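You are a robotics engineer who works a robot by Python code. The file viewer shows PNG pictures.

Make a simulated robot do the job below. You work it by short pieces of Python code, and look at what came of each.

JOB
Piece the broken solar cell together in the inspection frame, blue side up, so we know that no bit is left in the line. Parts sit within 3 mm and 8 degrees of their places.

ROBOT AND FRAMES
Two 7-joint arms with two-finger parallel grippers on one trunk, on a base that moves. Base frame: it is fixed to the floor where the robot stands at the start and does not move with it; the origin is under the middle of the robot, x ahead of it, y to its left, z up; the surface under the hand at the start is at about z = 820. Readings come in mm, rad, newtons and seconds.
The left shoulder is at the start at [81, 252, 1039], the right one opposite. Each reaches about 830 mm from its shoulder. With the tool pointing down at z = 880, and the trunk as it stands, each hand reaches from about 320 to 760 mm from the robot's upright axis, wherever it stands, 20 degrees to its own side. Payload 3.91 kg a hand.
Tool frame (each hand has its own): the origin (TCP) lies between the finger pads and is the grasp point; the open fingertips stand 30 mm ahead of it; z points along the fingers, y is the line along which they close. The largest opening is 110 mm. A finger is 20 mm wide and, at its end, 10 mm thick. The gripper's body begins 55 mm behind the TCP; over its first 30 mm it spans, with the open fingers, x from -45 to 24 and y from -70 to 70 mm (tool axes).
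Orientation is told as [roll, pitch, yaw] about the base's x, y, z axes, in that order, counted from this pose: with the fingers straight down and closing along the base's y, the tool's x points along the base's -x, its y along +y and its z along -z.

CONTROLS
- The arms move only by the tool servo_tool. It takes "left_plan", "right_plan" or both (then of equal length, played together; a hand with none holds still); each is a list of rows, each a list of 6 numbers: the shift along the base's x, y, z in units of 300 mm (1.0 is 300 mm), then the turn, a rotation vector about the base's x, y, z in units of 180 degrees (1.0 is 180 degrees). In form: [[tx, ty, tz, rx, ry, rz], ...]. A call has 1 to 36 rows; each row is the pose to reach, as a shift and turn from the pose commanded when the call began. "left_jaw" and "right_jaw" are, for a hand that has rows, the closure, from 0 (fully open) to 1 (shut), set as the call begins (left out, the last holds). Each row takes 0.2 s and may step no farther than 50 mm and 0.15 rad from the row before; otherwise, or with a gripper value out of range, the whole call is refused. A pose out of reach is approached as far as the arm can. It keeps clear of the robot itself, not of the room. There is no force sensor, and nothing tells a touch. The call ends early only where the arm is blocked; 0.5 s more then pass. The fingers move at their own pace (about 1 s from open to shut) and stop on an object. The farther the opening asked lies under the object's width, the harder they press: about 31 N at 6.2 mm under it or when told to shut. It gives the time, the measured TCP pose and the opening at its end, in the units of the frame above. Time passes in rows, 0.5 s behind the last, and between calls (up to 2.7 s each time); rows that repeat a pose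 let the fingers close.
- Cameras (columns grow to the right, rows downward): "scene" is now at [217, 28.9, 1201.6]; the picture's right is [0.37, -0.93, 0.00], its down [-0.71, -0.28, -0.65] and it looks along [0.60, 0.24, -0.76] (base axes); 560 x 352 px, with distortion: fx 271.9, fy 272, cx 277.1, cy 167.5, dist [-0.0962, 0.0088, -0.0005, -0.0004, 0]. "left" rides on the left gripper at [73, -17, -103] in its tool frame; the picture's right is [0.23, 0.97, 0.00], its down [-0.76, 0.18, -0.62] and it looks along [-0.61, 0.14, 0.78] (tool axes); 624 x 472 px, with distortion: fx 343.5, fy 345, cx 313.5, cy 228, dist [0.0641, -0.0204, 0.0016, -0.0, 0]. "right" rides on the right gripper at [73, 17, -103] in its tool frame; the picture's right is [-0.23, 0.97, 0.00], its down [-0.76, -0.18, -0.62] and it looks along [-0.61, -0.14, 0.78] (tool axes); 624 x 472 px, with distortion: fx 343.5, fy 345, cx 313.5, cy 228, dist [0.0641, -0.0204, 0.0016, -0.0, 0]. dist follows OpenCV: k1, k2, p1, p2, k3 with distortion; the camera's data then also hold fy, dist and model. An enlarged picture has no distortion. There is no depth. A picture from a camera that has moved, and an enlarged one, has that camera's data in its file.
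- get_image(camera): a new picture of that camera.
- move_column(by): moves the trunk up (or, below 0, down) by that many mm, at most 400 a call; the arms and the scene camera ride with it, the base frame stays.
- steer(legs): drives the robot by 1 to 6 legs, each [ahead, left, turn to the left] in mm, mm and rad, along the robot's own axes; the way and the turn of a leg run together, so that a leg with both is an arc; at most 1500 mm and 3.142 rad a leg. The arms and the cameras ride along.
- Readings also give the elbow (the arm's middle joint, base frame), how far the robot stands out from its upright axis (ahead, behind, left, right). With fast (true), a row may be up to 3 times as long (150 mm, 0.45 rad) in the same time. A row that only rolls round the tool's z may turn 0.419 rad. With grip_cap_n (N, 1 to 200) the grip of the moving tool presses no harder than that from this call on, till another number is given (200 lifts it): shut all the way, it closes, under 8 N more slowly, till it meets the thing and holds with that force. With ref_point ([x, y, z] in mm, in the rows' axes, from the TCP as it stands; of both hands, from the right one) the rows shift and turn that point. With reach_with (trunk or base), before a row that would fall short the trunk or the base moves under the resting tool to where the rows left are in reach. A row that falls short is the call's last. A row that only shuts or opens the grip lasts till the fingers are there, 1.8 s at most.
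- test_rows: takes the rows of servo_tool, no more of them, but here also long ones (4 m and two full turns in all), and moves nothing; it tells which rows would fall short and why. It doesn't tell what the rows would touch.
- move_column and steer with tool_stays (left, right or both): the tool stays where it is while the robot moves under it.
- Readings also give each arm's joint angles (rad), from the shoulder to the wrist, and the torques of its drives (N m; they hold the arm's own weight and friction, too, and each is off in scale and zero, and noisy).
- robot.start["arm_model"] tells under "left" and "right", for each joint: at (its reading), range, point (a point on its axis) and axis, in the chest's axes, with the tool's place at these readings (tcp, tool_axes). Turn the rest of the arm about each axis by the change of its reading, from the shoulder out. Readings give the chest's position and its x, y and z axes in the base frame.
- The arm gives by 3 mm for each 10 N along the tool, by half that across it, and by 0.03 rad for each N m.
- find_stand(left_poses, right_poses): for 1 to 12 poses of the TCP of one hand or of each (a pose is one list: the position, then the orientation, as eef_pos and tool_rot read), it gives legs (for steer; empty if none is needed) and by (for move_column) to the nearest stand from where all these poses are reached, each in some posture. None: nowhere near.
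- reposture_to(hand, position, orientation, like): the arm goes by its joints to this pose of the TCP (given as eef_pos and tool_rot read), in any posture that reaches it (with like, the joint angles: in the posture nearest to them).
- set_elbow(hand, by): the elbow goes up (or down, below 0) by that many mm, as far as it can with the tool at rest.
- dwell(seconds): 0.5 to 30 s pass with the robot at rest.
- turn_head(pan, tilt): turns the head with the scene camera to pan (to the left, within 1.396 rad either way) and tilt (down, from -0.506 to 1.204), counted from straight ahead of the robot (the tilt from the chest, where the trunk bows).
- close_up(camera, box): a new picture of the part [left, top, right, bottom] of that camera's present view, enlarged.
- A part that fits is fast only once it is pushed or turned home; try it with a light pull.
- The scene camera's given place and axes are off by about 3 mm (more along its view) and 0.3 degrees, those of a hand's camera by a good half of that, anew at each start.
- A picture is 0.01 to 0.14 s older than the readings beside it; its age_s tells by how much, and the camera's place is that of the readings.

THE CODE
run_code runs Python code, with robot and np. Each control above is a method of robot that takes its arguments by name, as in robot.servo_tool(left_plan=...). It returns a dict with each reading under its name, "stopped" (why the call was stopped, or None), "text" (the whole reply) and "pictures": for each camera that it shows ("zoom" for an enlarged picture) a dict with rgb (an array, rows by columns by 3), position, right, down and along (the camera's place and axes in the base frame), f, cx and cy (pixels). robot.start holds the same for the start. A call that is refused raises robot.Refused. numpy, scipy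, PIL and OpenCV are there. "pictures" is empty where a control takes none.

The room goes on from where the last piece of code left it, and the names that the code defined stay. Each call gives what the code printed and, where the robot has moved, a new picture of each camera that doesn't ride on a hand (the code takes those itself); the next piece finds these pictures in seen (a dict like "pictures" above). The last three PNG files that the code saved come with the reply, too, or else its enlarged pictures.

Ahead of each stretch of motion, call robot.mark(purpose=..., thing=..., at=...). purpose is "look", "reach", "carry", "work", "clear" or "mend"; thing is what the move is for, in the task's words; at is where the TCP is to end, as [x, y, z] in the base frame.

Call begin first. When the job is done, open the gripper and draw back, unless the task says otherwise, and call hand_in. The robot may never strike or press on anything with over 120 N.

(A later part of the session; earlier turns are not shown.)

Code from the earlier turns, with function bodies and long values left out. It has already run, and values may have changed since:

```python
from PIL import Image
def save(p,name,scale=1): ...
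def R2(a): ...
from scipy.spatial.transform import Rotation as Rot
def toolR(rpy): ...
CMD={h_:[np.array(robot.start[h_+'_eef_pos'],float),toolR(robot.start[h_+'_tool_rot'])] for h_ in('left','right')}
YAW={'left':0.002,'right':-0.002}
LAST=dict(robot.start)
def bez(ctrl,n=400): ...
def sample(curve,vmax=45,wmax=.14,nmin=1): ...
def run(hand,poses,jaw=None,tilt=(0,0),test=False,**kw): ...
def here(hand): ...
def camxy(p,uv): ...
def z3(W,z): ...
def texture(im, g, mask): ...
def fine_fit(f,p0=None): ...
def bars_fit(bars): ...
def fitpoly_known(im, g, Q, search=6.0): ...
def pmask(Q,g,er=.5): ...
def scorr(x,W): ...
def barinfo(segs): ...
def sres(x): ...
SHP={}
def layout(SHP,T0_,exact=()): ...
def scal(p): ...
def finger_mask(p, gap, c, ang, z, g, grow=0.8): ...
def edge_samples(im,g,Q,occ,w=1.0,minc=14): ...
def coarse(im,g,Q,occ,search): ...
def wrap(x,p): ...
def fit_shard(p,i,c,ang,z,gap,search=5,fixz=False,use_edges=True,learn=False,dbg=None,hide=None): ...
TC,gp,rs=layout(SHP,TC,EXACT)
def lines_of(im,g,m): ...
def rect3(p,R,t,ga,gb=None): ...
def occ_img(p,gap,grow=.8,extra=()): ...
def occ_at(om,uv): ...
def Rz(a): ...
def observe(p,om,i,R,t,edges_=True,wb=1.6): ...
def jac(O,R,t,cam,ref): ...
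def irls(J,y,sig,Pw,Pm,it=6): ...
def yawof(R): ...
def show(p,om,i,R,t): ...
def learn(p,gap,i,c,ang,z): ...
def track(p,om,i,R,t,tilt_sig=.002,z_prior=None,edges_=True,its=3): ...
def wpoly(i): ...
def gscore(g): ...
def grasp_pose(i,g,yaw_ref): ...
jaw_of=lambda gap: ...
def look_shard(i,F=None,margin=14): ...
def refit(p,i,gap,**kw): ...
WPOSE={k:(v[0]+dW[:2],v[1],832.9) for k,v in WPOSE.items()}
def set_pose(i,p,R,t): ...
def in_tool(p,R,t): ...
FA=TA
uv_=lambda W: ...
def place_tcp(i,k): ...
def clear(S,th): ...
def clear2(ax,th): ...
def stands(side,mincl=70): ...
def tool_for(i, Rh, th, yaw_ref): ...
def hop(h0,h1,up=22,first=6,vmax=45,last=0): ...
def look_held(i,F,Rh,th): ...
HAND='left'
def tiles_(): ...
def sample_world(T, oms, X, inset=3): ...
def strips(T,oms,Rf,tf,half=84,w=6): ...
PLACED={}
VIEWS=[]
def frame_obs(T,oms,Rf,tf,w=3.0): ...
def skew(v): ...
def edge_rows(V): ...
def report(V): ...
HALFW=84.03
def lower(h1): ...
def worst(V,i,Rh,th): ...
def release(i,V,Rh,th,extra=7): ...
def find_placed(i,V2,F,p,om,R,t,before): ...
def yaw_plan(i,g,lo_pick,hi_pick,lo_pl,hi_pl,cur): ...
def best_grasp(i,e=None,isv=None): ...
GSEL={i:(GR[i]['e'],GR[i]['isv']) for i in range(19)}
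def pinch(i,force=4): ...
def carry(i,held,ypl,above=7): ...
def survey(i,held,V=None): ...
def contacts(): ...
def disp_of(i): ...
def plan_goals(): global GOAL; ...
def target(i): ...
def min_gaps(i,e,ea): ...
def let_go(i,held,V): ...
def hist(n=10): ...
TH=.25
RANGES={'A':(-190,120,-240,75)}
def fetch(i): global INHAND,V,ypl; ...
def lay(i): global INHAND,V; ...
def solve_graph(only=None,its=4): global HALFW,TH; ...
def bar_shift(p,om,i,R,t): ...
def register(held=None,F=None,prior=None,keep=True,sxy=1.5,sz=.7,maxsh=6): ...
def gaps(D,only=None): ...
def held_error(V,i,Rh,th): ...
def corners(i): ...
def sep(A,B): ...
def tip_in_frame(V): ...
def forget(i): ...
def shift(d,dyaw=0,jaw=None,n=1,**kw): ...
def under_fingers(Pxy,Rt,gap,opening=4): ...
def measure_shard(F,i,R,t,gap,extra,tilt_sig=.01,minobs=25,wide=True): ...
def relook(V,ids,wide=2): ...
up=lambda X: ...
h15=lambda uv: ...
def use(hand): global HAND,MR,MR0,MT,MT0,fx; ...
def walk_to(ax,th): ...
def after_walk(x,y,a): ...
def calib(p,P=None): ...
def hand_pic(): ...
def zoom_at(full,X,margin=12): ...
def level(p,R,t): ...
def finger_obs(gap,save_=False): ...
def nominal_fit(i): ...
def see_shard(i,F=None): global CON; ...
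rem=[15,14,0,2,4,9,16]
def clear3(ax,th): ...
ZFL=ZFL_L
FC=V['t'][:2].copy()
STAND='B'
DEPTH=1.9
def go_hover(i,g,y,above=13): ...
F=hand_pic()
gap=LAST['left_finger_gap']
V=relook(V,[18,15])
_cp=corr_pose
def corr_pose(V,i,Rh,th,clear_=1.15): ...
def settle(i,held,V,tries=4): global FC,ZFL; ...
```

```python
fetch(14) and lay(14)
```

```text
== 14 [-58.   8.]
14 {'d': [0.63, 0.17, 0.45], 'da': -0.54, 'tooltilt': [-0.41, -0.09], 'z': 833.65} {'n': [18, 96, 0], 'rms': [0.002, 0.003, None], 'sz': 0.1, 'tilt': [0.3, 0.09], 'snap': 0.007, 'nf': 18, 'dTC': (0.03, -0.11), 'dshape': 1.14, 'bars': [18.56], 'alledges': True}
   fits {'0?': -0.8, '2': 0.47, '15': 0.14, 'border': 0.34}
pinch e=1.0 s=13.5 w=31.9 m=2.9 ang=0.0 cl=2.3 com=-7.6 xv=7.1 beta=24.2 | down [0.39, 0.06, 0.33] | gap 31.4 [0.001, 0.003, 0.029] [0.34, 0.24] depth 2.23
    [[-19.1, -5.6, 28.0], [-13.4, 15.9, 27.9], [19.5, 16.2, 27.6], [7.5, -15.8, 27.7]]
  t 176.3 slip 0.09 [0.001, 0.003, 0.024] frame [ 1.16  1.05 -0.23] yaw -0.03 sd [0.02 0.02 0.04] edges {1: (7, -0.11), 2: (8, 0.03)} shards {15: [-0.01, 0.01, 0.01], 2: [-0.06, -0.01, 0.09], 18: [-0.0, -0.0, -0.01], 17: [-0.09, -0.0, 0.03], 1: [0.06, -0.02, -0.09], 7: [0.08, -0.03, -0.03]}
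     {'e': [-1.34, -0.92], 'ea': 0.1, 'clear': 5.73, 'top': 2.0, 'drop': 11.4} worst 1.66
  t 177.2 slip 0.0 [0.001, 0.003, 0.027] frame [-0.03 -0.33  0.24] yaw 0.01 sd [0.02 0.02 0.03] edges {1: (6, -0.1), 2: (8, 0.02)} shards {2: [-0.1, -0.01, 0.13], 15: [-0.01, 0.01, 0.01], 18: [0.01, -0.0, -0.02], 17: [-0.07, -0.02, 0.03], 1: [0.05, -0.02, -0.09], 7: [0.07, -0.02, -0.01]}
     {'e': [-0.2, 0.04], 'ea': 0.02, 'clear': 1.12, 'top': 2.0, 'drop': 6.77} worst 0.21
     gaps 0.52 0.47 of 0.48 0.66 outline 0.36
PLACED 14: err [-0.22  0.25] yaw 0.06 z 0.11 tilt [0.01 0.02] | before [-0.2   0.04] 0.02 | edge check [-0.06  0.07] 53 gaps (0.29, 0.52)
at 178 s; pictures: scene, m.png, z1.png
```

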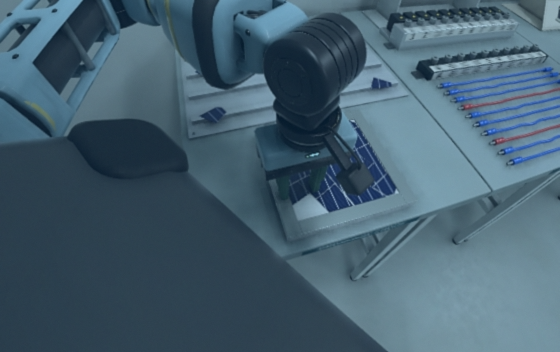

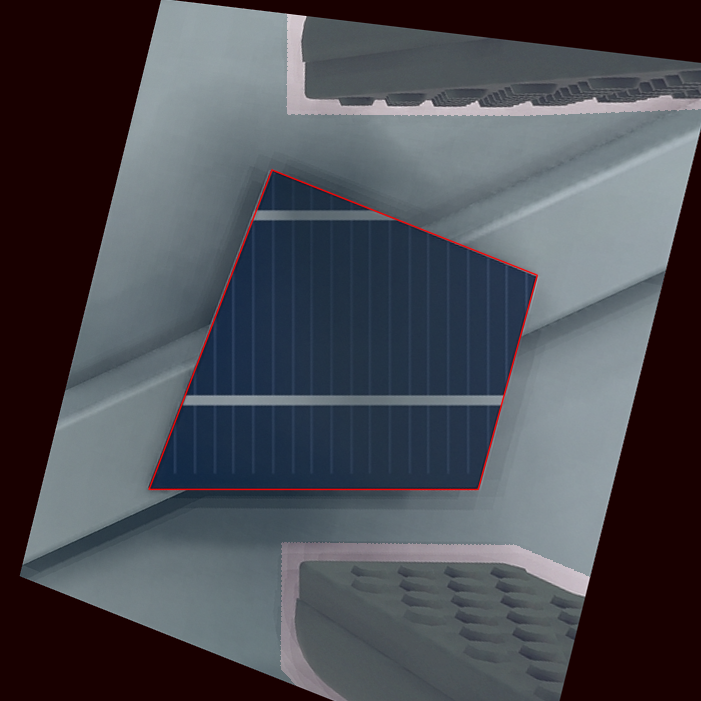

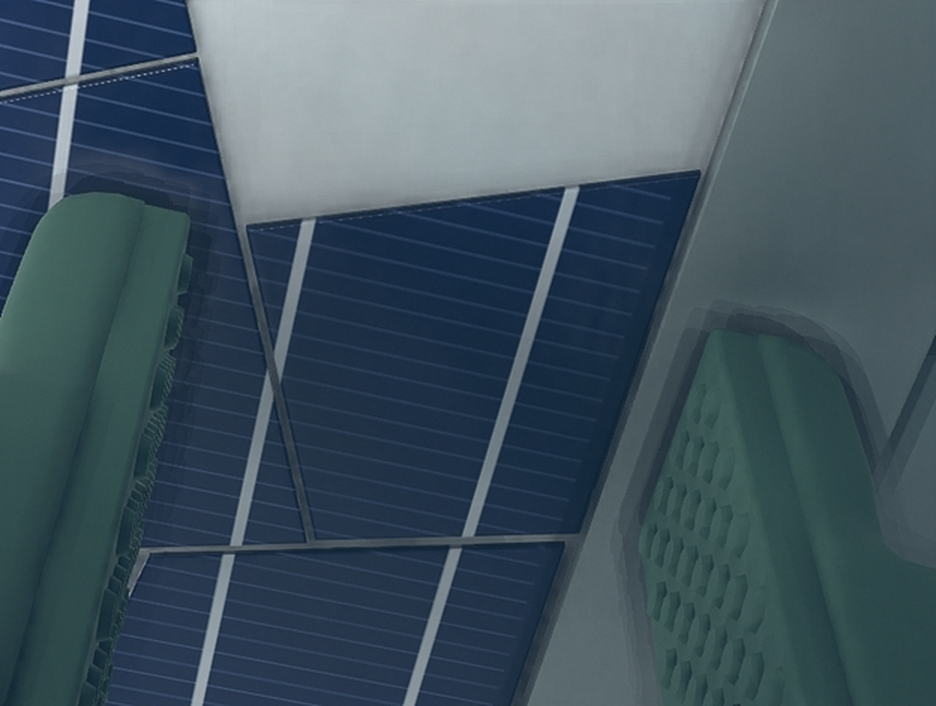

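```python
def rows_for(hand,poses,tilt=(0,0)):
    P0,R0_=CMD[hand];rows=[]
    for p in poses: rows.append([*((p[:3]-P0)/300),0,0,(p[3]-YAW[hand])/np.pi])
    return [[float(x) for x in r] for r in rows],toolR([0,0,poses[-1][3]])
print(Rot.from_matrix(CMD['left'][1]@toolR([0,0,YAW['left']]).T).as_rotvec())
fetch(0) and lay(0)
```

```text
[0. 0. 0.]
== 0 [ -58. -262.]
0 {'d': [2.2, 0.51, 0.56], 'da': -0.36, 'tooltilt': [-0.07, 0.07], 'z': 833.76} {'n': [30, 126, 0], 'rms': [0.001, 0.002, None], 'sz': 0.06, 'tilt': [-0.01, 0.1], 'snap': 0.007, 'nf': 18, 'dTC': (-0.54, -0.04), 'dshape': 0.58, 'bars': [18.5], 'alledges': True}
   fits {'14': 0.29, '15': 0.1, '18': 0.22, 'border': 0.24}
pinch e=2.0 s=18.0 w=38.4 m=3.8 ang=0.0 cl=2.8 com=-10.0 xv=6.2 beta=23.8 | down [-0.01, -0.07, 0.07] | gap 37.8 [0.001, 0.002, 0.022] [-0.09, 0.05] depth 1.89
    [[-26.1, -6.9, 28.1], [-26.1, 11.3, 28.1], [-18.3, 19.2, 28.1], [21.6, 19.3, 28.1], [6.1, -19.2, 28.1]]
  t 189.3 slip 0.02 [0.001, 0.002, 0.031] frame [ 0.04  0.94 -0.32] yaw 0.06 sd [0.02 0.02 0.05] edges {1: (8, -0.12), 2: (5, 0.11)} shards {18: [0.03, -0.02, 0.13], 15: [0.01, 0.07, -0.19], 2: [0.03, 0.08, -0.12], 8: [-0.06, -0.05, 0.13]}
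     {'e': [-0.14, -1.0], 'ea': 0.24, 'clear': 6.02, 'top': 2.0, 'drop': 11.21} worst 1.08
  t 190.1 slip 0.01 [0.001, 0.001, 0.029] frame [ 0.26 -0.24  0.86] yaw -0.04 sd [0.02 0.02 0.05] edges {1: (8, -0.12), 2: (5, 0.12)} shards {18: [0.02, -0.02, 0.12], 15: [0.01, 0.07, -0.16], 2: [0.03, 0.06, -0.11], 8: [-0.05, -0.04, 0.12]}
     {'e': [-0.45, -0.19], 'ea': 0.31, 'clear': 0.43, 'top': 2.0, 'drop': 5.64} worst 0.61
     gaps 0.04 9.0 of 0.56 9.0 outline 0.13
  t 190.5 slip 0.0 [0.001, 0.002, 0.036] frame [-0.51  0.87 -0.37] yaw 0.01 sd [0.02 0.02 0.05] edges {1: (8, -0.1), 2: (5, 0.1)} shards {18: [0.02, -0.03, 0.1], 15: [0.0, 0.08, -0.17], 2: [0.03, 0.07, -0.11], 8: [-0.04, -0.04, 0.11]}
     {'e': [0.46, -0.61], 'ea': -0.19, 'clear': 1.31, 'top': 2.0, 'drop': 6.58} worst 0.83
     gaps -0.18 9.0 of 0.56 9.0 outline -0.38
  t 190.9 slip 0.0 [0.001, 0.001, 0.032] frame [-0.67 -0.5  -0.3 ] yaw -0.07 sd [0.02 0.02 0.05] edges {1: (8, -0.09), 2: (5, 0.1)} shards {18: [0.02, -0.02, 0.1], 15: [0.01, 0.07, -0.16], 2: [0.03, 0.07, -0.11], 8: [-0.05, -0.04, 0.11]}
     {'e': [0.71, 0.26], 'ea': -0.18, 'clear': 1.36, 'top': 2.0, 'drop': 6.64} worst 0.84
     gaps -0.24 9.0 of 0.56 9.0 outline -0.32
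  t 191.3 slip 0.0 [0.001, 0.001, 0.032] frame [ 0.42 -0.4  -0.03] yaw 0.04 sd [0.02 0.02 0.05] edges {1: (8, -0.1), 2: (5, 0.11)} shards {18: [0.02, -0.03, 0.1], 15: [0.01, 0.07, -0.16], 2: [0.03, 0.05, -0.09], 8: [-0.04, -0.03, 0.11]}
     {'e': [-0.13, 0.54], 'ea': -0.17, 'clear': 1.36, 'top': 2.0, 'drop': 6.64} worst 0.62
     gaps 0.09 9.0 of 0.56 9.0 outline 0.33
PLACED 0: err [1.74 0.58] yaw 0.23 z 0.11 tilt [ 0.01 -0.02] | before [-0.13  0.54] -0.17 | edge check [0.02 0.07] 76 gaps (-1.27, 9.0)
at 192 s; pictures: scene, m.png, z1.png
```

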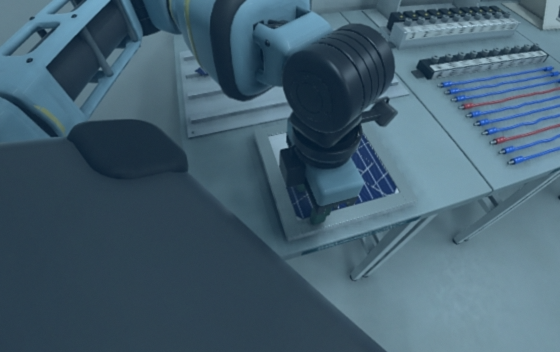

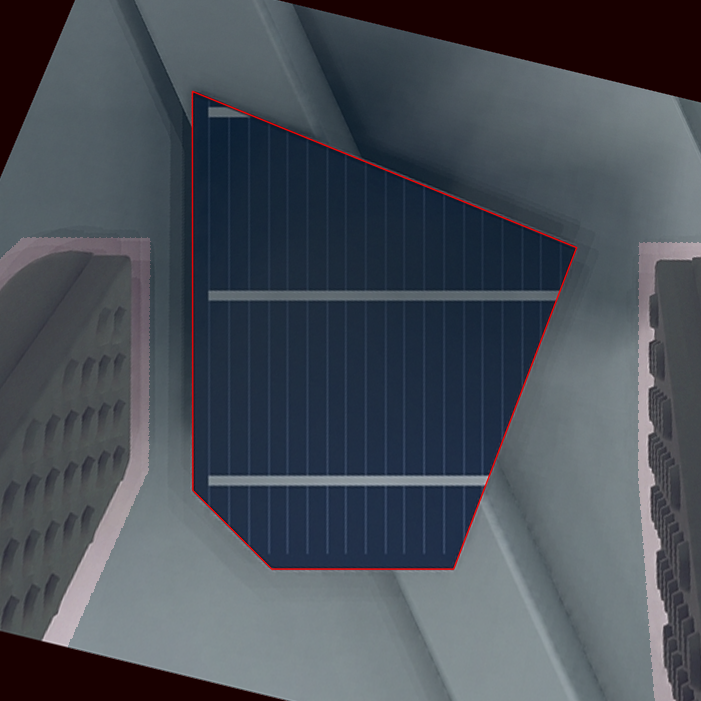

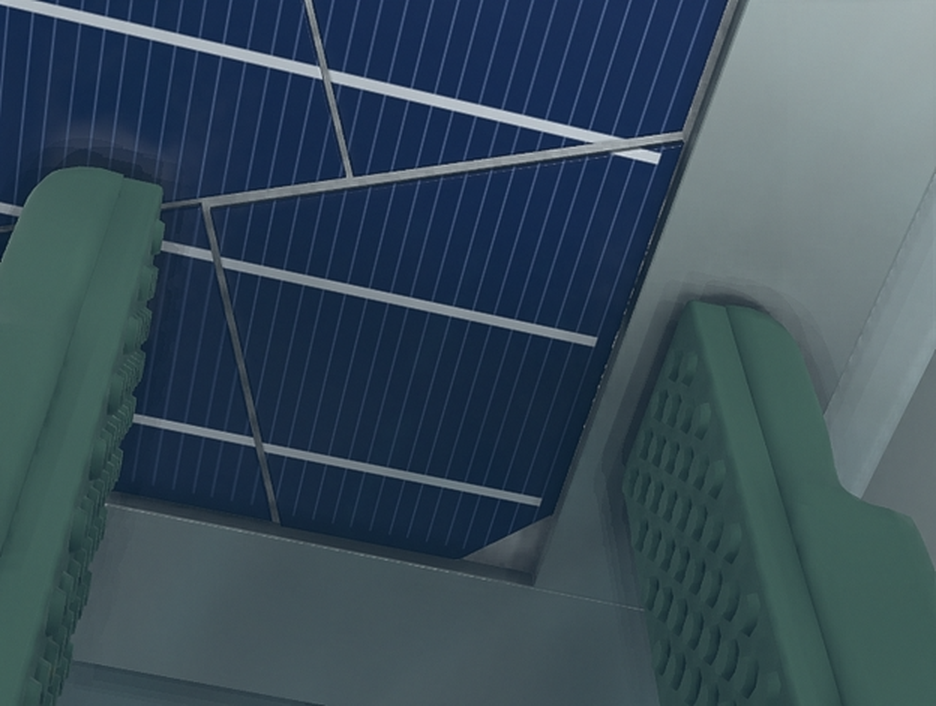

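```python
print(report(V));print({k:np.r_[disp_of(k)[:2],np.degrees(disp_of(k)[2])].round(2).tolist() for k in PLACED})
for V_ in VIEWS[-3:]: print(tip_in_frame(V_)[0].round(2),V_['t'].round(2))
Image.fromarray(strips(*V['_T'][:2],V['R'],V['t']+[0,0,1.75],half=84.5)).save('m.png')
```

```text
frame [-1.98 -0.45 -0.06] yaw -0.08 sd [0.09 0.09 0.15] edges {1: (11, -0.08)} shards {14: [-0.01, 0.04, -0.04], 0: [0.0, -0.0, 0.01]}
{1: [-1.1, -0.62, 0.19], 6: [-0.08, -1.32, 0.08], 5: [0.27, 0.02, 0.02], 7: [0.47, -0.14, 0.25], 3: [0.45, -0.18, 0.55], 11: [-0.03, -0.62, 0.09], 17: [-0.52, 0.41, 0.11], 13: [-0.15, -0.65, -0.15], 10: [0.29, -0.85, 0.09], 12: [0.77, -0.42, -0.05], 8: [0.28, -0.04, -0.12], 18: [-0.62, 0.97, 0.17], 15: [-0.44, 1.09, 0.21], 2: [0.06, 0.77, 0.12], 14: [-0.96, 1.37, 0.2], 0: [0.65, 1.61, 0.34]}
[-63.89  57.79   4.81] [444.63 127.94 835.29]
[-64.73  58.07   4.82] [445.05 127.53 835.26]
[-62.84  58.2    4.79] [443.07 127.08 835.21]
at 192 s; pictures: m.png
```

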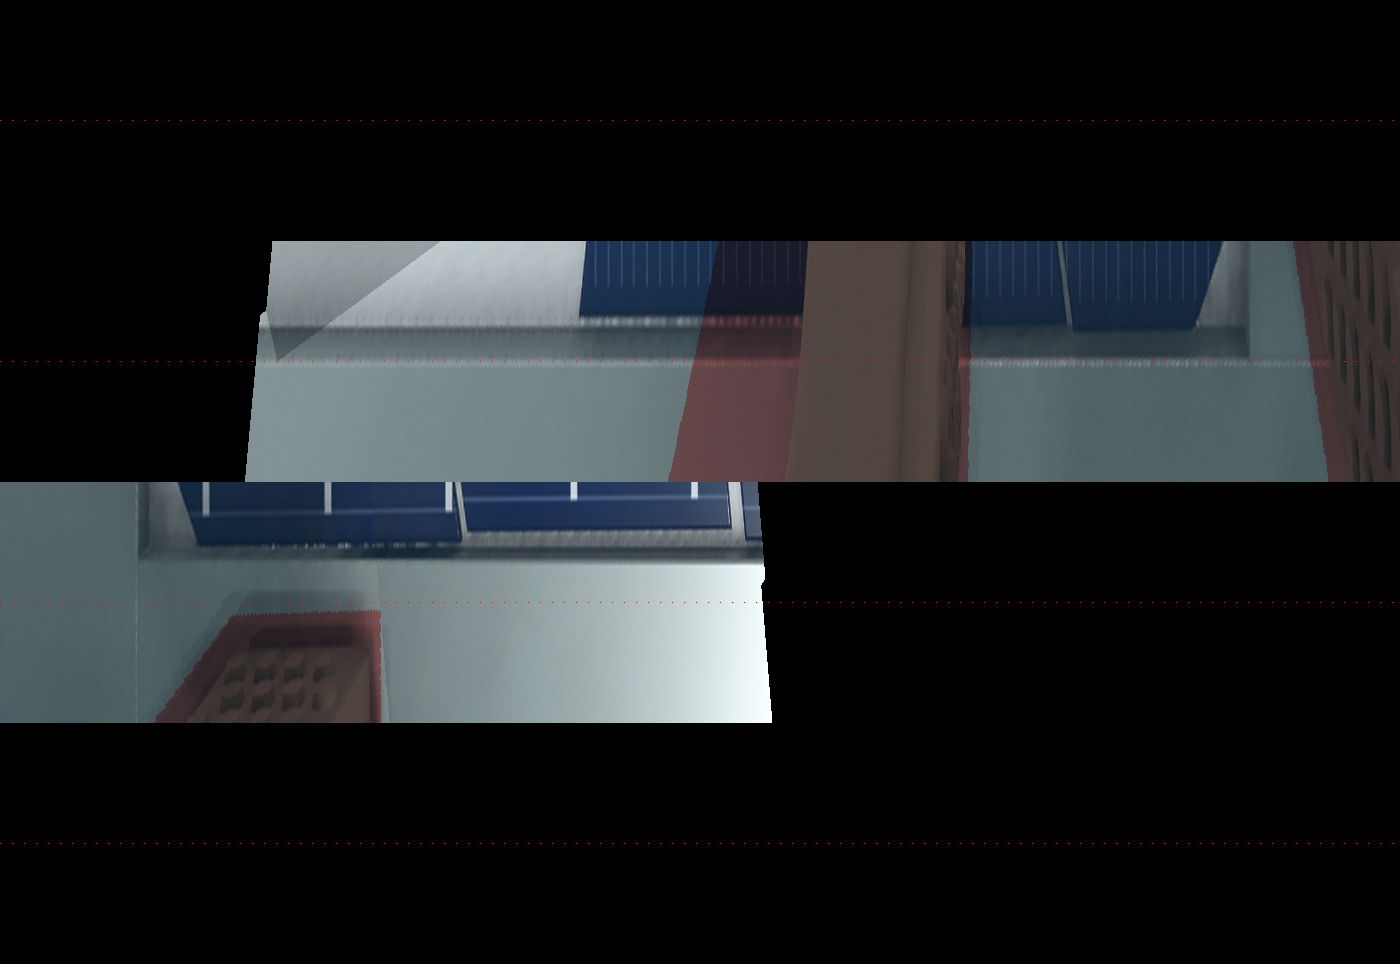

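```python
def register(held=None,F=None,prior=None,keep=True,sxy=1.5,sz=.7,maxsh=6):
    F=hand_pic() if F is None else F;gap=LAST[HAND+'_finger_gap'];extra=[]
    if held: i,Rh,th=held;Q=SHP[i];extra=[(z3(Q*(1+1.2/np.linalg.norm(Q,axis=1))[:,None],0)@Rh.T+th)@F['Rt'].T+F['Pt']]
    T=tiles_();oms=[occ_img(p_,gap,extra=extra) for p_ in T]
    t0=np.r_[FC,ZFL];V=dict(R=Rz(FA),t=t0.copy(),t0=t0,a0=FA,sxy=sxy,sz=sz,cam=F['position'],sh={},Rt=F['Rt'],Pt=F['Pt'],hand=HAND)
    if prior is not None: V['R'],V['t']=prior;V['t0']=prior[1].copy();V['sxy']=.8;V['sz']=.6
    for w in((3.0,1.6) if prior is None else (2.0,)):
        V['edges']=frame_obs(T,oms,V['R'],V['t'],w);solve_graph(V)
    tip=V['R'].T@(F['Pt']-V['t']);order=sorted(PLACED,key=lambda j:np.linalg.norm(PLACED[j][1][:2]-tip[:2]))
    pose=lambda j:(V['R']@PLACED[j][0],V['t']+V['R']@PLACED[j][1])
    for j in order[:9]:
        m=measure_shard(F,j,*pose(j),gap,extra,wide=1,minobs=70)
        if m: V['sh'][j]=m;solve_graph(V);break
    for j in order[:12]:
        if len(V['sh'])>=maxsh: break
        if j in V['sh']: continue
        m=measure_shard(F,j,*pose(j),gap,extra,wide=0)
        if m: V['sh'][j]=m;solve_graph(V)
    if V['sh']: V['edges']=frame_obs(T,oms,V['R'],V['t'],1.5);solve_graph(V)
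    if keep: VIEWS.append(V);solve_graph()
    V['_T']=(T,oms,F);return V
VIEWS.pop();PLACED[0]=(PLACED[0][0],PLACED[0][1]-[1.95,0,0])
V=relook(VIEWS[-1],[0],wide=1);print([round(sep(corners(0),corners(j)),2) for j in(14,15,18)],(HALFW-np.abs(corners(0)[:,:2]).max(0)).round(2));plan_goals()
print({k:np.r_[v[:2],np.degrees(v[2])].round(2).tolist() for k,v in GOAL.items() if k in(4,9,16)})
if abs(disp_of(0)[0]+1.2)<.4: fetch(4) and lay(4)
```

```text
0 disp [-1.34  1.52] 0.29 corner z [ 0.04  0.02  0.01 -0.01  0.04]
   tip [-64.85  58.1    4.85] gap 44.9 frame [ 0.05 -0.01 -0.17] yaw -0.01 sd [0.02 0.02 0.05] edges {1: (12, -0.11), 2: (11, -0.1)} shards {18: [0.02, -0.02, 0.1], 15: [-0.0, 0.06, -0.14], 2: [0.03, 0.04, -0.09], 8: [-0.03, -0.03, 0.09], 0: [0.0, -0.01, 0.03]}
[np.float64(0.61), np.float64(0.94), np.float64(0.91)] [0.36 0.33]
{4: [0.32, 0.37, -0.05], 9: [0.77, 0.57, 0.07], 16: [0.61, 0.89, 0.05]}
== 4 [ -87. -243.]
4 {'d': [1.25, 0.87, 0.89], 'da': -0.39, 'tooltilt': [-0.01, -0.11], 'z': 834.09} {'n': [23, 123, 0], 'rms': [0.001, 0.002, None], 'sz': 0.07, 'tilt': [-0.05, 0.13], 'snap': 0.011, 'nf': 20, 'dTC': (-0.59, -0.02), 'dshape': 0.31, 'bars': [18.53], 'alledges': True}
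   fits {'2': 0.21, '8': 0.34, '9?': 0.81, '16?': 0.1, 'border': 0.46}
pinch e=2.0 s=23.5 w=37.6 m=10.0 ang=0.0 cl=6.1 com=5.5 xv=-0.0 beta=-5.4 | down [-0.47, -0.12, -0.22] | gap 37.1 [0.001, 0.002, 0.029] [0.04, -0.06] depth 1.73
    [[-32.4, -4.6, 28.3], [-0.1, 19.0, 28.3], [23.3, -18.6, 28.2], [-27.5, -18.5, 28.3]]
  t 204.2 slip 0.03 [0.001, 0.002, 0.094] frame [-1.1   0.77  0.32] yaw -0.04 sd [0.02 0.02 0.03] edges {0: (7, 0.08), 1: (4, -0.06), 2: (10, 0.0)} shards {8: [0.03, -0.01, -0.01], 2: [-0.15, 0.12, -0.21], 15: [-0.1, 0.01, -0.0], 3: [-0.01, 0.01, -0.0], 7: [-0.02, 0.01, -0.08], 17: [0.09, -0.0, 0.09]}
     {'e': [0.87, -0.89], 'ea': 0.51, 'clear': 7.06, 'top': 0.19, 'drop': 10.32} worst 1.46
  t 205.1 slip 0.01 [0.001, 0.002, 0.088] frame [ 0.49 -0.47 -0.53] yaw -0.02 sd [0.02 0.02 0.03] edges {0: (7, 0.08), 1: (4, -0.05), 2: (10, -0.0)} shards {8: [0.02, -0.02, -0.0], 2: [-0.13, 0.12, -0.2], 15: [-0.08, 0.01, -0.01], 3: [-0.01, 0.01, -0.02], 7: [-0.02, 0.01, -0.08], 17: [0.09, 0.01, 0.09]}
     {'e': [-0.09, 0.16], 'ea': 0.07, 'clear': 1.63, 'top': 0.19, 'drop': 4.89} worst 0.21
     gaps 0.6 0.84 of 0.7 0.78 outline 0.43
PLACED 4: err [-0.11  0.15] yaw -0.21 z 0.14 tilt [ 0.05 -0.01] | before [-0.09  0.16] 0.07 | edge check [-0.04  0.11] 70 gaps (0.49, 0.76)
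at 206 s; pictures: scene, m.png, z1.png
```

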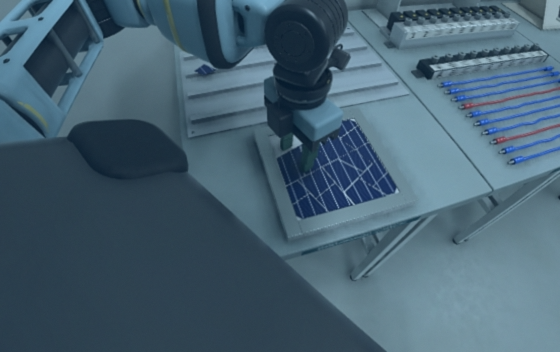

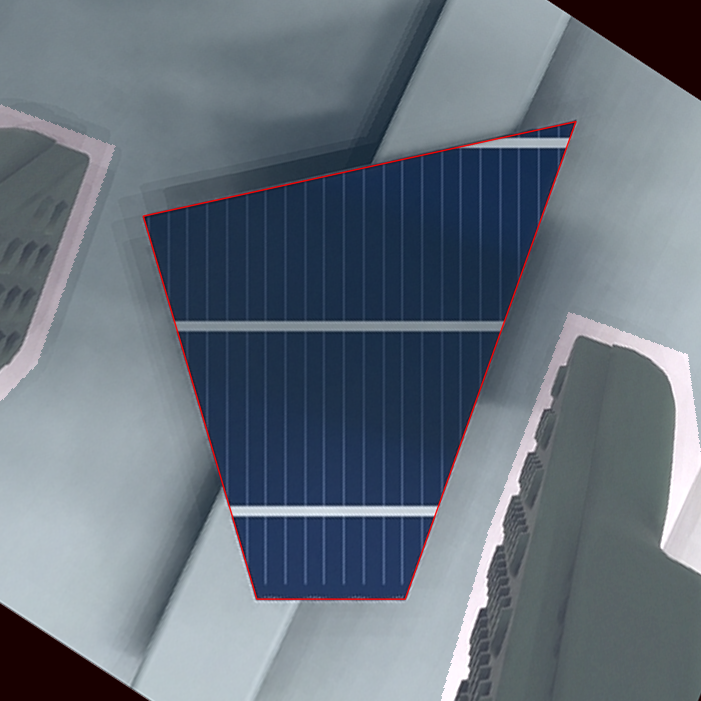

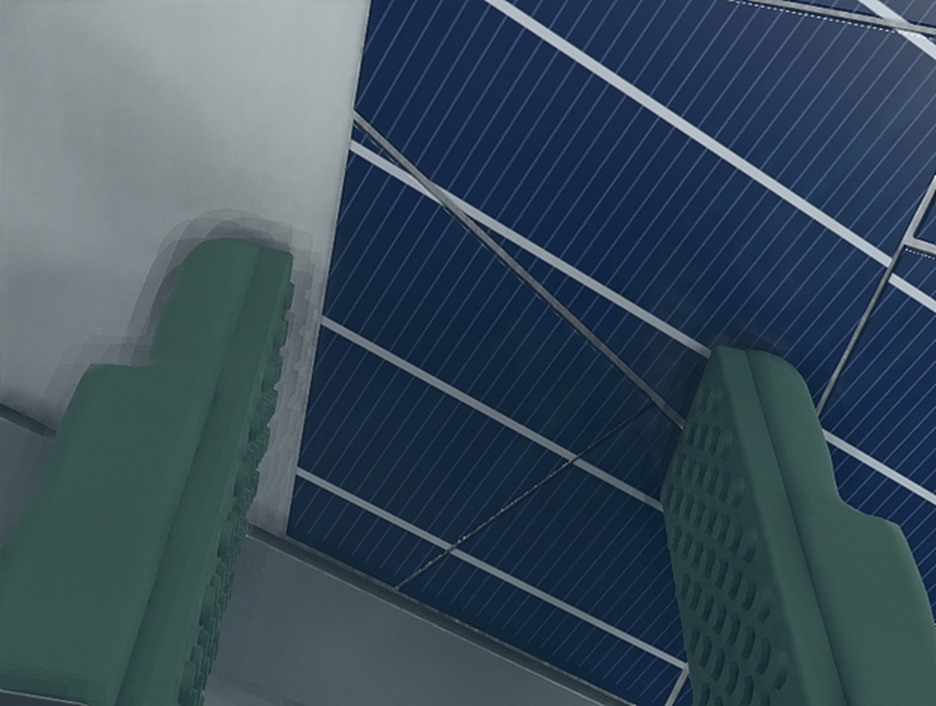

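```python
print(HAND, STAND, here('left'))
```

```text
left B [461.96344556 181.30220939 868.33726925  -4.24524234]
at 206 s; pictures: none, as the robot has not moved
```

```python
ok=fetch(9);print(ok)
```

```text
== 9 [ -62. -262.]
9 {'d': [1.33, 1.33, 0.77], 'da': -0.12, 'tooltilt': [-0.55, 0.03], 'z': 833.97} {'n': [21, 124, 0], 'rms': [0.002, 0.002, None], 'sz': 0.06, 'tilt': [0.27, 0.15], 'snap': 0.01, 'nf': 18, 'dTC': (-0.62, -0.02), 'dshape': 0.48, 'bars': [18.27], 'alledges': True}
   fits {'3': 0.16, '4': 0.52, '8': 0.4, '16?': -0.72, 'border': 0.31}
pinch e=3.0 s=18.0 w=37.9 m=8.7 ang=0.0 cl=4.0 com=-8.3 xv=1.3 beta=19.6 | down [0.88, -0.55, -0.63] | gap 37.2 [0.001, 0.002, 0.014] [0.28, 0.03] depth 2.4
    [[-14.4, -18.8, 27.8], [-1.0, 19.1, 27.5], [29.5, 8.2, 27.4], [18.3, -18.8, 27.6]]
  t 219.8 slip 0.04 [0.0, 0.002, 0.025] frame [ 0.4   0.18 -0.33] yaw -0.11 sd [0.02 0.02 0.03] edges {0: (5, 0.1), 1: (11, -0.1), 2: (5, -0.02)} shards {3: [0.01, 0.01, 0.02], 8: [0.04, -0.01, 0.03], 2: [-0.02, 0.0, -0.01], 7: [-0.02, 0.02, -0.09], 15: [-0.09, 0.02, -0.04], 14: [0.11, -0.07, 0.14]}
     {'e': [-0.36, 0.02], 'ea': 0.52, 'clear': 5.86, 'top': 2.0, 'drop': 11.53} worst 0.58
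True
at 220 s; pictures: scene, m.png
```

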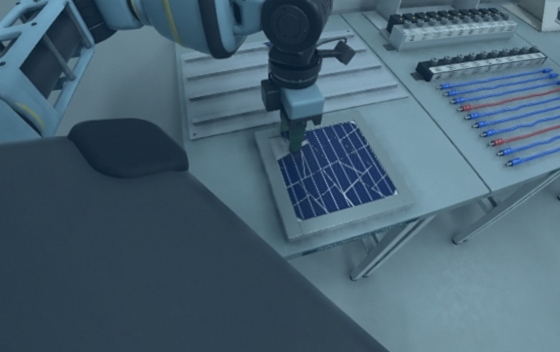

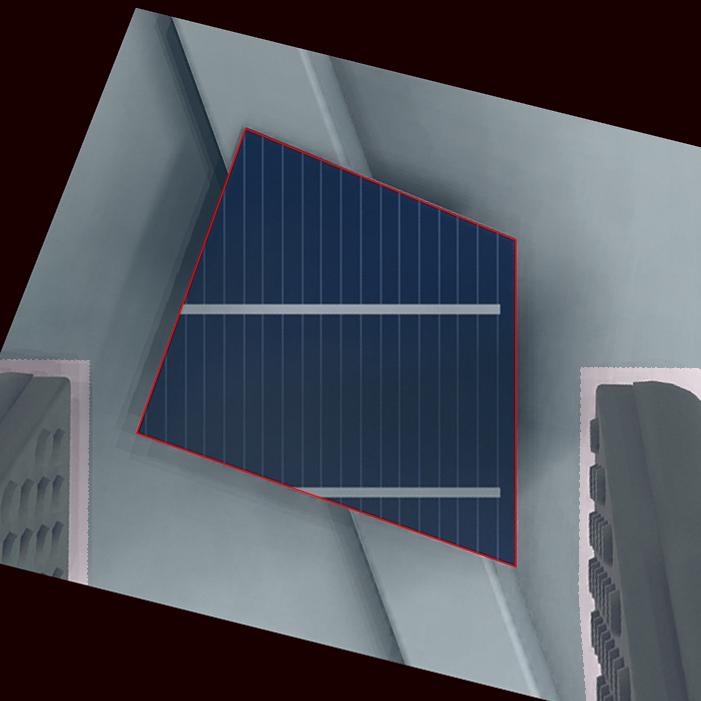

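```python
ok=lay(9);print(ok)
```

```text
t 220.7 slip 0.0 [0.0, 0.002, 0.041] frame [-0.5  -0.12  0.49] yaw -0.07 sd [0.02 0.02 0.03] edges {0: (4, 0.09), 1: (11, -0.12), 2: (5, -0.02)} shards {3: [0.0, 0.01, 0.03], 8: [0.04, -0.02, 0.02], 2: [-0.02, 0.0, -0.01], 7: [-0.02, 0.01, -0.06], 15: [-0.08, 0.02, -0.05], 14: [0.12, -0.07, 0.13]}
     {'e': [0.34, -0.02], 'ea': -0.18, 'clear': 0.83, 'top': 2.0, 'drop': 6.48} worst 0.41
     gaps 0.49 0.82 of 0.67 0.71 outline 0.32
PLACED 9: err [0.25 0.08] yaw -0.2 z 0.19 tilt [-0.04  0.03] | before [ 0.34 -0.02] -0.18 | edge check [0.01 0.01] 88 gaps (0.61, 0.69)
True
at 221 s; pictures: scene, z1.png
```

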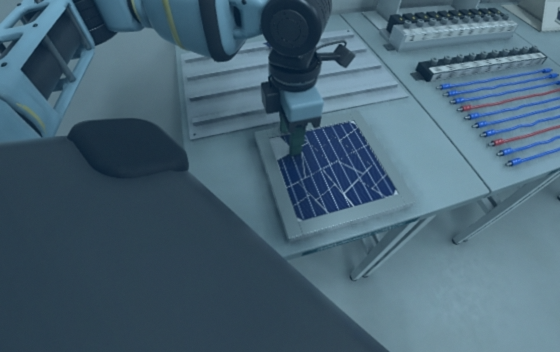

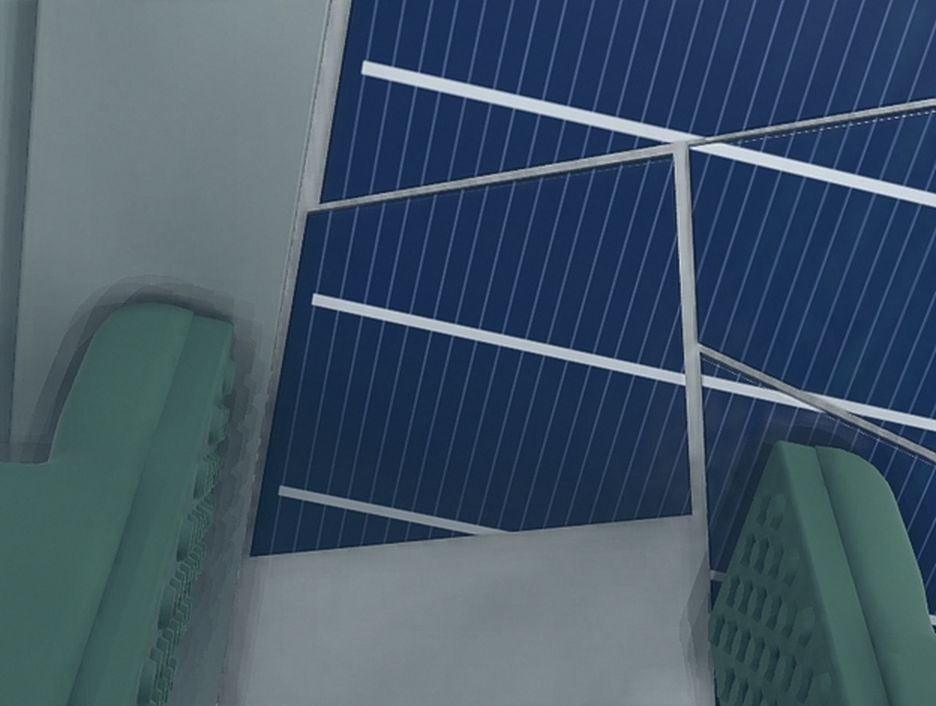

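```python
ok=fetch(16);print(ok)
```

```text
== 16 [-72.   8.]
16 {'d': [1.45, -0.04, 0.33], 'da': -0.33, 'tooltilt': [-0.28, -0.33], 'z': 833.53} {'n': [27, 136, 0], 'rms': [0.001, 0.004, None], 'sz': 0.08, 'tilt': [-0.1, 0.12], 'snap': 0.015, 'nf': 24, 'dTC': (0.01, -0.11), 'dshape': 1.2, 'bars': [18.52], 'alledges': True}
   fits {'4': 0.36, '9': 0.39, 'border': 0.34}
pinch e=2.0 s=30.0 w=32.9 m=9.7 ang=0.0 cl=3.9 com=-13.4 xv=0.3 beta=9.1 | down [-0.75, 0.88, -0.19] | gap 32.3 [0.0, 0.004, 0.039] [0.07, 0.04] depth 1.55
    [[-38.6, -3.3, 28.6], [-38.8, 8.4, 28.7], [-30.9, 16.3, 28.6], [11.1, 16.7, 28.3], [-0.4, -16.3, 28.3]]
  t 232.1 slip 0.09 [0.001, 0.004, 0.041] frame [ 0.88 -1.13  0.39] yaw -0.09 sd [0.02 0.02 0.04] edges {0: (8, -0.04), 1: (6, -0.03)} shards {4: [-0.08, -0.01, 0.21], 2: [0.01, -0.0, 0.02], 8: [-0.05, 0.02, 0.05], 3: [-0.04, 0.02, 0.05], 7: [0.05, -0.05, -0.05], 12: [0.02, -0.02, -0.03]}
     {'e': [-0.72, 1.13], 'ea': 0.11, 'clear': 5.41, 'top': 2.0, 'drop': 10.34} worst 1.38
True
at 232 s; pictures: scene, m.png
```

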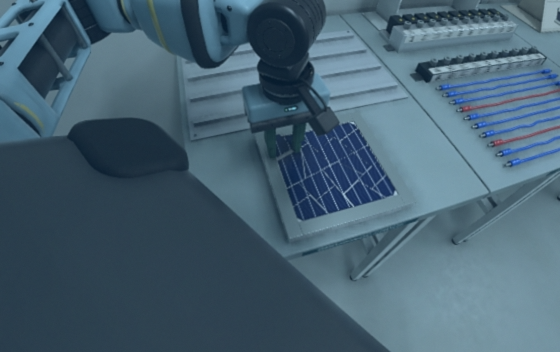

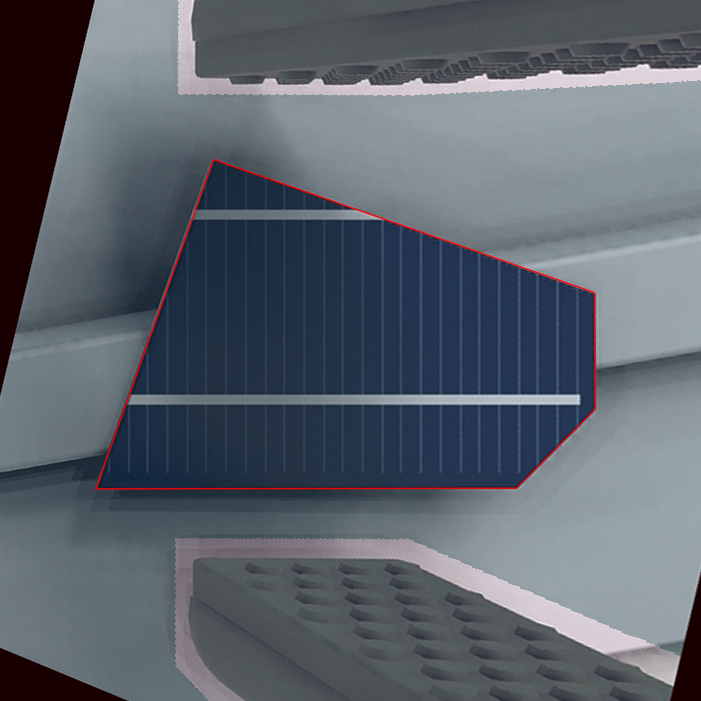

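```python
ok=lay(16);print(ok)
```

```text
t 232.8 slip 0.0 [0.001, 0.004, 0.067] frame [ 0.17  0.6  -0.98] yaw 0.01 sd [0.02 0.02 0.04] edges {0: (8, -0.04), 1: (6, -0.03)} shards {4: [-0.07, -0.02, 0.19], 2: [0.01, -0.01, 0.02], 8: [-0.05, 0.01, 0.05], 3: [-0.04, 0.02, 0.05], 7: [0.04, -0.03, -0.06], 12: [0.02, -0.02, -0.03]}
     {'e': [-0.35, -0.18], 'ea': 0.09, 'clear': 1.91, 'top': 2.0, 'drop': 6.85} worst 0.44
     gaps 0.37 9.0 of 0.71 9.0 outline 0.36
PLACED 16: err [-0.41 -0.23] yaw -0.17 z 0.2 tilt [-0.02 -0.11] | before [-0.35 -0.18] 0.09 | edge check [-0.06  0.01] 44 gaps (0.41, 9.0)
True
at 233 s; pictures: scene, z1.png
```

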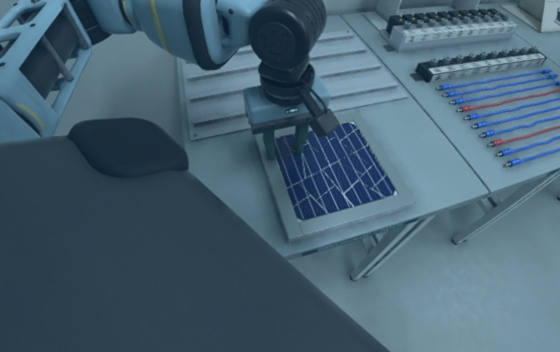

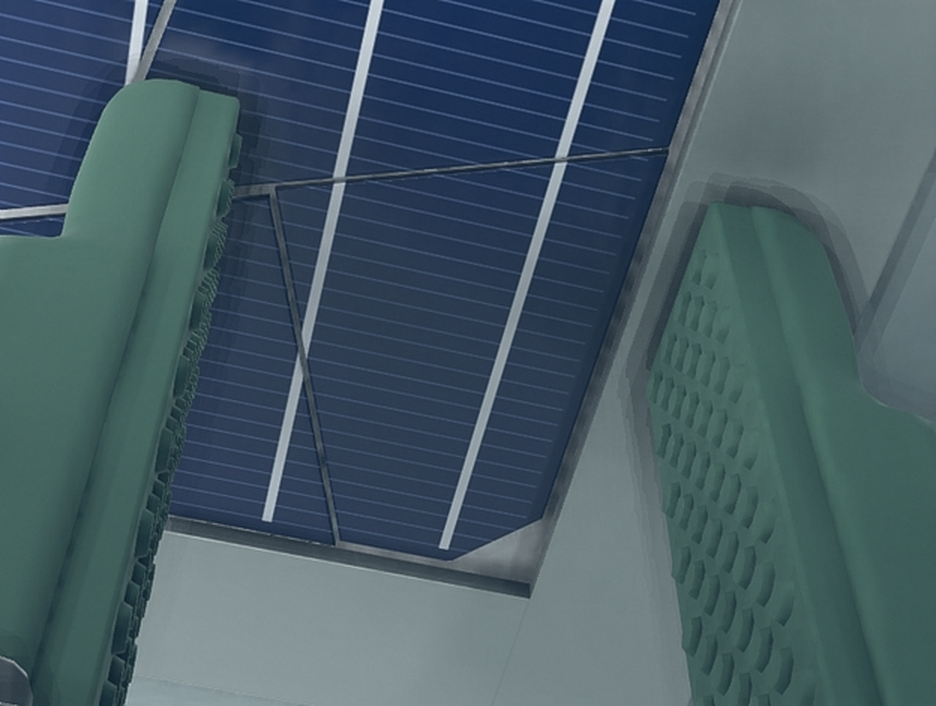

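```python
h0=here('left');print(h0)
tg=np.array([486,226,975,h0[3]])
ps=np.vstack([[h0+[0,0,6,0]],sample(bez([h0+[0,0,6,0],h0+[0,0,80,0],tg]))])
print(ps.round(1))
r=run('left',ps,test=True);print(r['text'] if isinstance(r,dict) else r)
print(LAST['right_finger_gap'],LAST['left_finger_gap'])
```

```text
[4.80680387e+02 1.98995682e+02 8.69949358e+02 1.39985941e-01]
[[4.807e+02 1.990e+02 8.759e+02 1.000e-01]
 [4.807e+02 1.992e+02 8.893e+02 1.000e-01]
 [4.816e+02 2.036e+02 9.287e+02 1.000e-01]
 [4.844e+02 2.176e+02 9.651e+02 1.000e-01]
 [4.860e+02 2.260e+02 9.750e+02 1.000e-01]]
every row is in reach
53.7 39.3
at 233 s; pictures: scene
```

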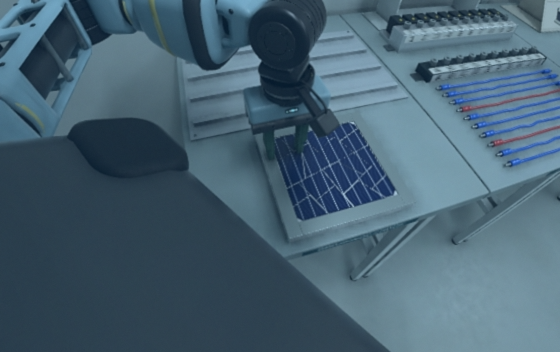

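```python
print(FC,np.degrees(FA),ZFL)
F=hand_pic();print(F['position'],F['along'],F['Pt'])
def view_from(P):
    pos=np.array(F['position'])+(np.array(P)-np.array(F['Pt']))
    out=[]
    for sx,sy in[(-1,-1),(1,-1),(1,1),(-1,1)]:
        X=np.r_[FC,ZFL]+Rz(FA)@np.array([sx*85,sy*85,0]);d=X-pos
        z=d@F['along'];out.append([313.5+343.5*(d@F['right'])/z,228+345*(d@F['down'])/z])
    return np.round(out)
for P in([486,226,975],[460,226,975],[450,230,990],[470,200,975]):print(P,view_from(P).tolist())
```

```text
[445.4644447  127.05985042] 7.762103077685223 835.106485836529
[410.58576189 173.22698463 973.50824253] [ 0.58372088  0.225252   -0.78008427] [480.68038727 198.99568213 869.94935818]
[486, 226, 975] [[-68.0, -404.0], [44.0, 73.0], [293.0, 131.0], [369.0, -229.0]]
[460, 226, 975] [[-50.0, -290.0], [47.0, 109.0], [282.0, 161.0], [345.0, -148.0]]
[450, 230, 990] [[-28.0, -243.0], [55.0, 113.0], [275.0, 161.0], [328.0, -120.0]]
[470, 200, 975] [[18.0, -290.0], [86.0, 110.0], [317.0, 161.0], [402.0, -148.0]]
at 233 s; pictures: none, as the robot has not moved
```

```python
def view_from(P,yaw):
    Rr=Rz(yaw-h0[3]);pos=np.array(P)+Rr@(np.array(F['position'])-np.array(F['Pt']))
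    out=[]
    for sx,sy in[(-1,-1),(1,-1),(1,1),(-1,1)]:
        X=np.r_[FC,ZFL]+Rz(FA)@np.array([sx*85,sy*85,0]);d=Rr.T@(X-pos)
        z=d@F['along'];out.append([313.5+343.5*(d@F['right'])/z,228+345*(d@F['down'])/z])
    return np.round(out)
print(seen['scene']['position'])
for P,y in(([430,250,980],-70),([420,240,980],-60),([440,240,980],-75),([400,220,980],-50),([430,220,990],-70),([450,230,990],-90)):
    tg=np.array([*P,np.radians(y)])
    ps=np.vstack([[h0+[0,0,6,0]],sample(bez([h0+[0,0,6,0],h0+[0,0,80,0],tg]))])
    print(P,y,view_from(P,np.radians(y)).tolist(),len(ps),run('left',ps,test=True)[:150])
```

```text
[ 192.1  253.8 1209.3]
[430, 250, 980] -70 [[141.0, 249.0], [300.0, 299.0], [384.0, 178.0], [177.0, 85.0]] 13 every row is in reach
[420, 240, 980] -60 [[120.0, 223.0], [277.0, 295.0], [383.0, 187.0], [195.0, 59.0]] 12 every row is in reach
[440, 240, 980] -75 [[151.0, 249.0], [314.0, 291.0], [389.0, 157.0], [169.0, 77.0]] 14 every row is in reach
[400, 220, 980] -50 [[119.0, 197.0], [268.0, 291.0], [397.0, 200.0], [241.0, 43.0]] 11 every row is in reach
[430, 220, 990] -70 [[154.0, 222.0], [315.0, 276.0], [406.0, 144.0], [197.0, 42.0]] 13 every row is in reach
[450, 230, 990] -90 [[197.0, 260.0], [358.0, 271.0], [397.0, 116.0], [171.0, 93.0]] 16 every row is in reach
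at 233 s; pictures: scene
```

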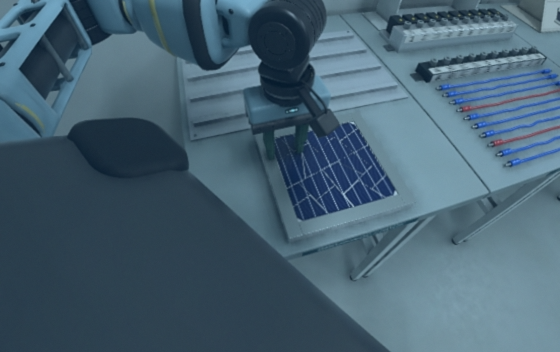

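```python
tg=np.array([430,250,980,np.radians(-60)])
ps=np.vstack([[h0+[0,0,6,0]],sample(bez([h0+[0,0,6,0],h0+[0,0,90,0],tg]))])
print(ps.round(2)[:5],run('left',ps,test=True))
robot.mark(purpose='clear',thing='solar cell in the inspection frame',at=[430,250,980])
r=run('left',ps,jaw=0,right_plan=[[0]*6]*len(ps),right_jaw=0.0)
print(r['stopped'],LAST['left_finger_gap'],LAST['right_finger_gap'],here('left'))
a=robot.get_image(camera='left')['pictures']['left'];Image.fromarray(a['rgb']).save('f0.png')
z=robot.close_up(camera='left',box=[90,50,420,320])['pictures']['zoom'];Image.fromarray(z['rgb']).save('f1.png')
z2=robot.close_up(camera='scene',box=[160,10,440,250])['pictures']['zoom'];Image.fromarray(z2['rgb']).save('f2.png')
```

```text
[[ 4.8068e+02  1.9900e+02  8.7595e+02  1.4000e-01]
 [ 4.8044e+02  1.9924e+02  8.8729e+02  1.3000e-01]
 [ 4.7686e+02  2.0284e+02  9.1727e+02  5.0000e-02]
 [ 4.7099e+02  2.0875e+02  9.3718e+02 -9.0000e-02]
 [ 4.6512e+02  2.1465e+02  9.4940e+02 -2.2000e-01]] every row is in reach
None 109.8 109.6 [430.         250.         980.          -1.04719755]
at 236 s; pictures: scene, f0.png, f1.png, f2.png
```

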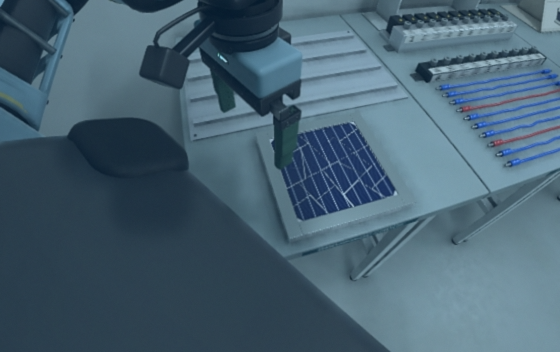

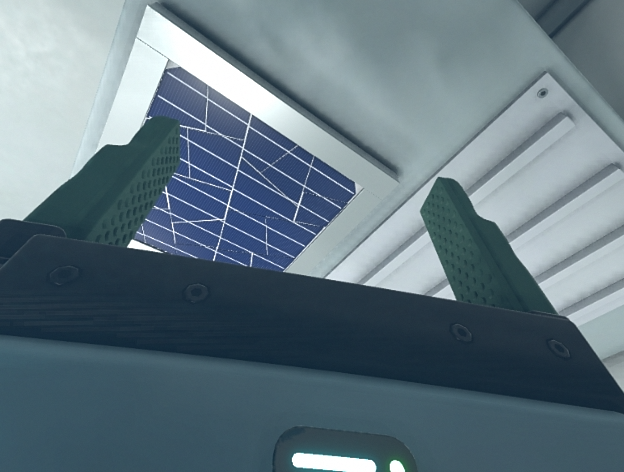

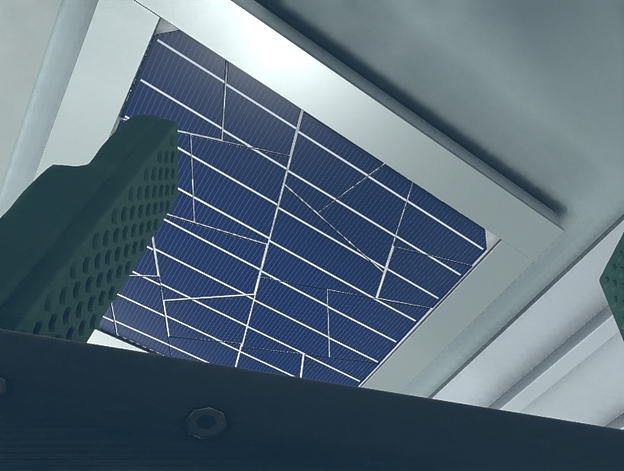

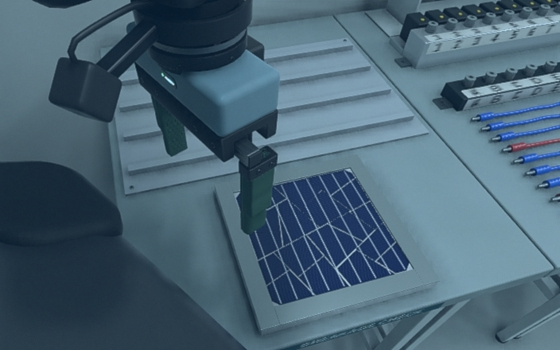

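```python
import cv2
for i in sorted(PLACED):
    d=disp_of(i);c=corners(i)
    print(i,d[:2].round(2),'|d|',round(float(np.hypot(*d[:2])),2),'yaw',round(float(np.degrees(d[2])),2),'corner z',(c[:,2]-TH).min().round(2),(c[:,2]-TH).max().round(2))
print(len(PLACED))
def rect(p,s=5,half=100):
    u=(np.arange(2*half*s)-half*s+.5)/s;X,Y=np.meshgrid(u,-u)
    W=np.stack([X,Y,np.full_like(X,TH)],-1)@Rz(FA).T+np.r_[FC,ZFL]-np.array(p['position'])
    zz=W@np.array(p['along']);mx=p['cx']+p['f']*(W@np.array(p['right']))/zz;my=p['cy']+p['f']*(W@np.array(p['down']))/zz
    return cv2.remap(np.ascontiguousarray(p['rgb']),mx.astype('f4'),my.astype('f4'),cv2.INTER_CUBIC)
z3_=robot.close_up(camera='scene',box=[255,112,420,232])['pictures']['zoom']
Image.fromarray(rect(z3_)).save('g0.png')
zl=robot.close_up(camera='left',box=[115,55,375,280])['pictures']['zoom']
Image.fromarray(rect(zl)).save('g1.png')
z4=robot.close_up(camera='scene',box=[170,20,420,150])['pictures']['zoom'];Image.fromarray(z4['rgb']).resize((1120,704)).save('g2.png')
```

```text
0 [-1.36  1.55] |d| 2.06 yaw 0.28 corner z -0.01 0.04
1 [-1.09 -0.61] |d| 1.25 yaw 0.2 corner z -0.05 -0.03
2 [0.04 0.79] |d| 0.79 yaw 0.09 corner z -0.01 0.02
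3 [ 0.46 -0.15] |d| 0.48 yaw 0.56 corner z -0.02 0.05
4 [0.18 0.56] |d| 0.59 yaw -0.22 corner z 0.02 0.07
5 [0.28 0.04] |d| 0.29 yaw 0.03 corner z -0.06 0.02
6 [-0.07 -1.31] |d| 1.31 yaw 0.08 corner z -0.03 -0.03
7 [ 0.48 -0.12] |d| 0.49 yaw 0.25 corner z -0.07 -0.05
8 [ 0.28 -0.03] |d| 0.28 yaw -0.13 corner z -0.02 0.06
9 [0.98 0.68] |d| 1.19 yaw -0.13 corner z 0.02 0.05
10 [ 0.31 -0.83] |d| 0.88 yaw 0.09 corner z -0.11 -0.02
11 [-0.02 -0.61] |d| 0.61 yaw 0.09 corner z -0.03 0.01
12 [ 0.78 -0.39] |d| 0.88 yaw -0.04 corner z -0.02 0.01
13 [-0.13 -0.63] |d| 0.64 yaw -0.14 corner z 0.02 0.06
14 [-0.97  1.38] |d| 1.69 yaw 0.19 corner z 0.03 0.05
15 [-0.48  1.12] |d| 1.22 yaw 0.19 corner z -0.08 -0.04
16 [0.18 0.65] |d| 0.67 yaw -0.22 corner z 0.0 0.1
17 [-0.5   0.42] |d| 0.65 yaw 0.12 corner z -0.0 0.03
18 [-0.64  1.  ] |d| 1.18 yaw 0.17 corner z -0.01 0.06
19
at 236 s; pictures: g0.png, g1.png, g2.png
```

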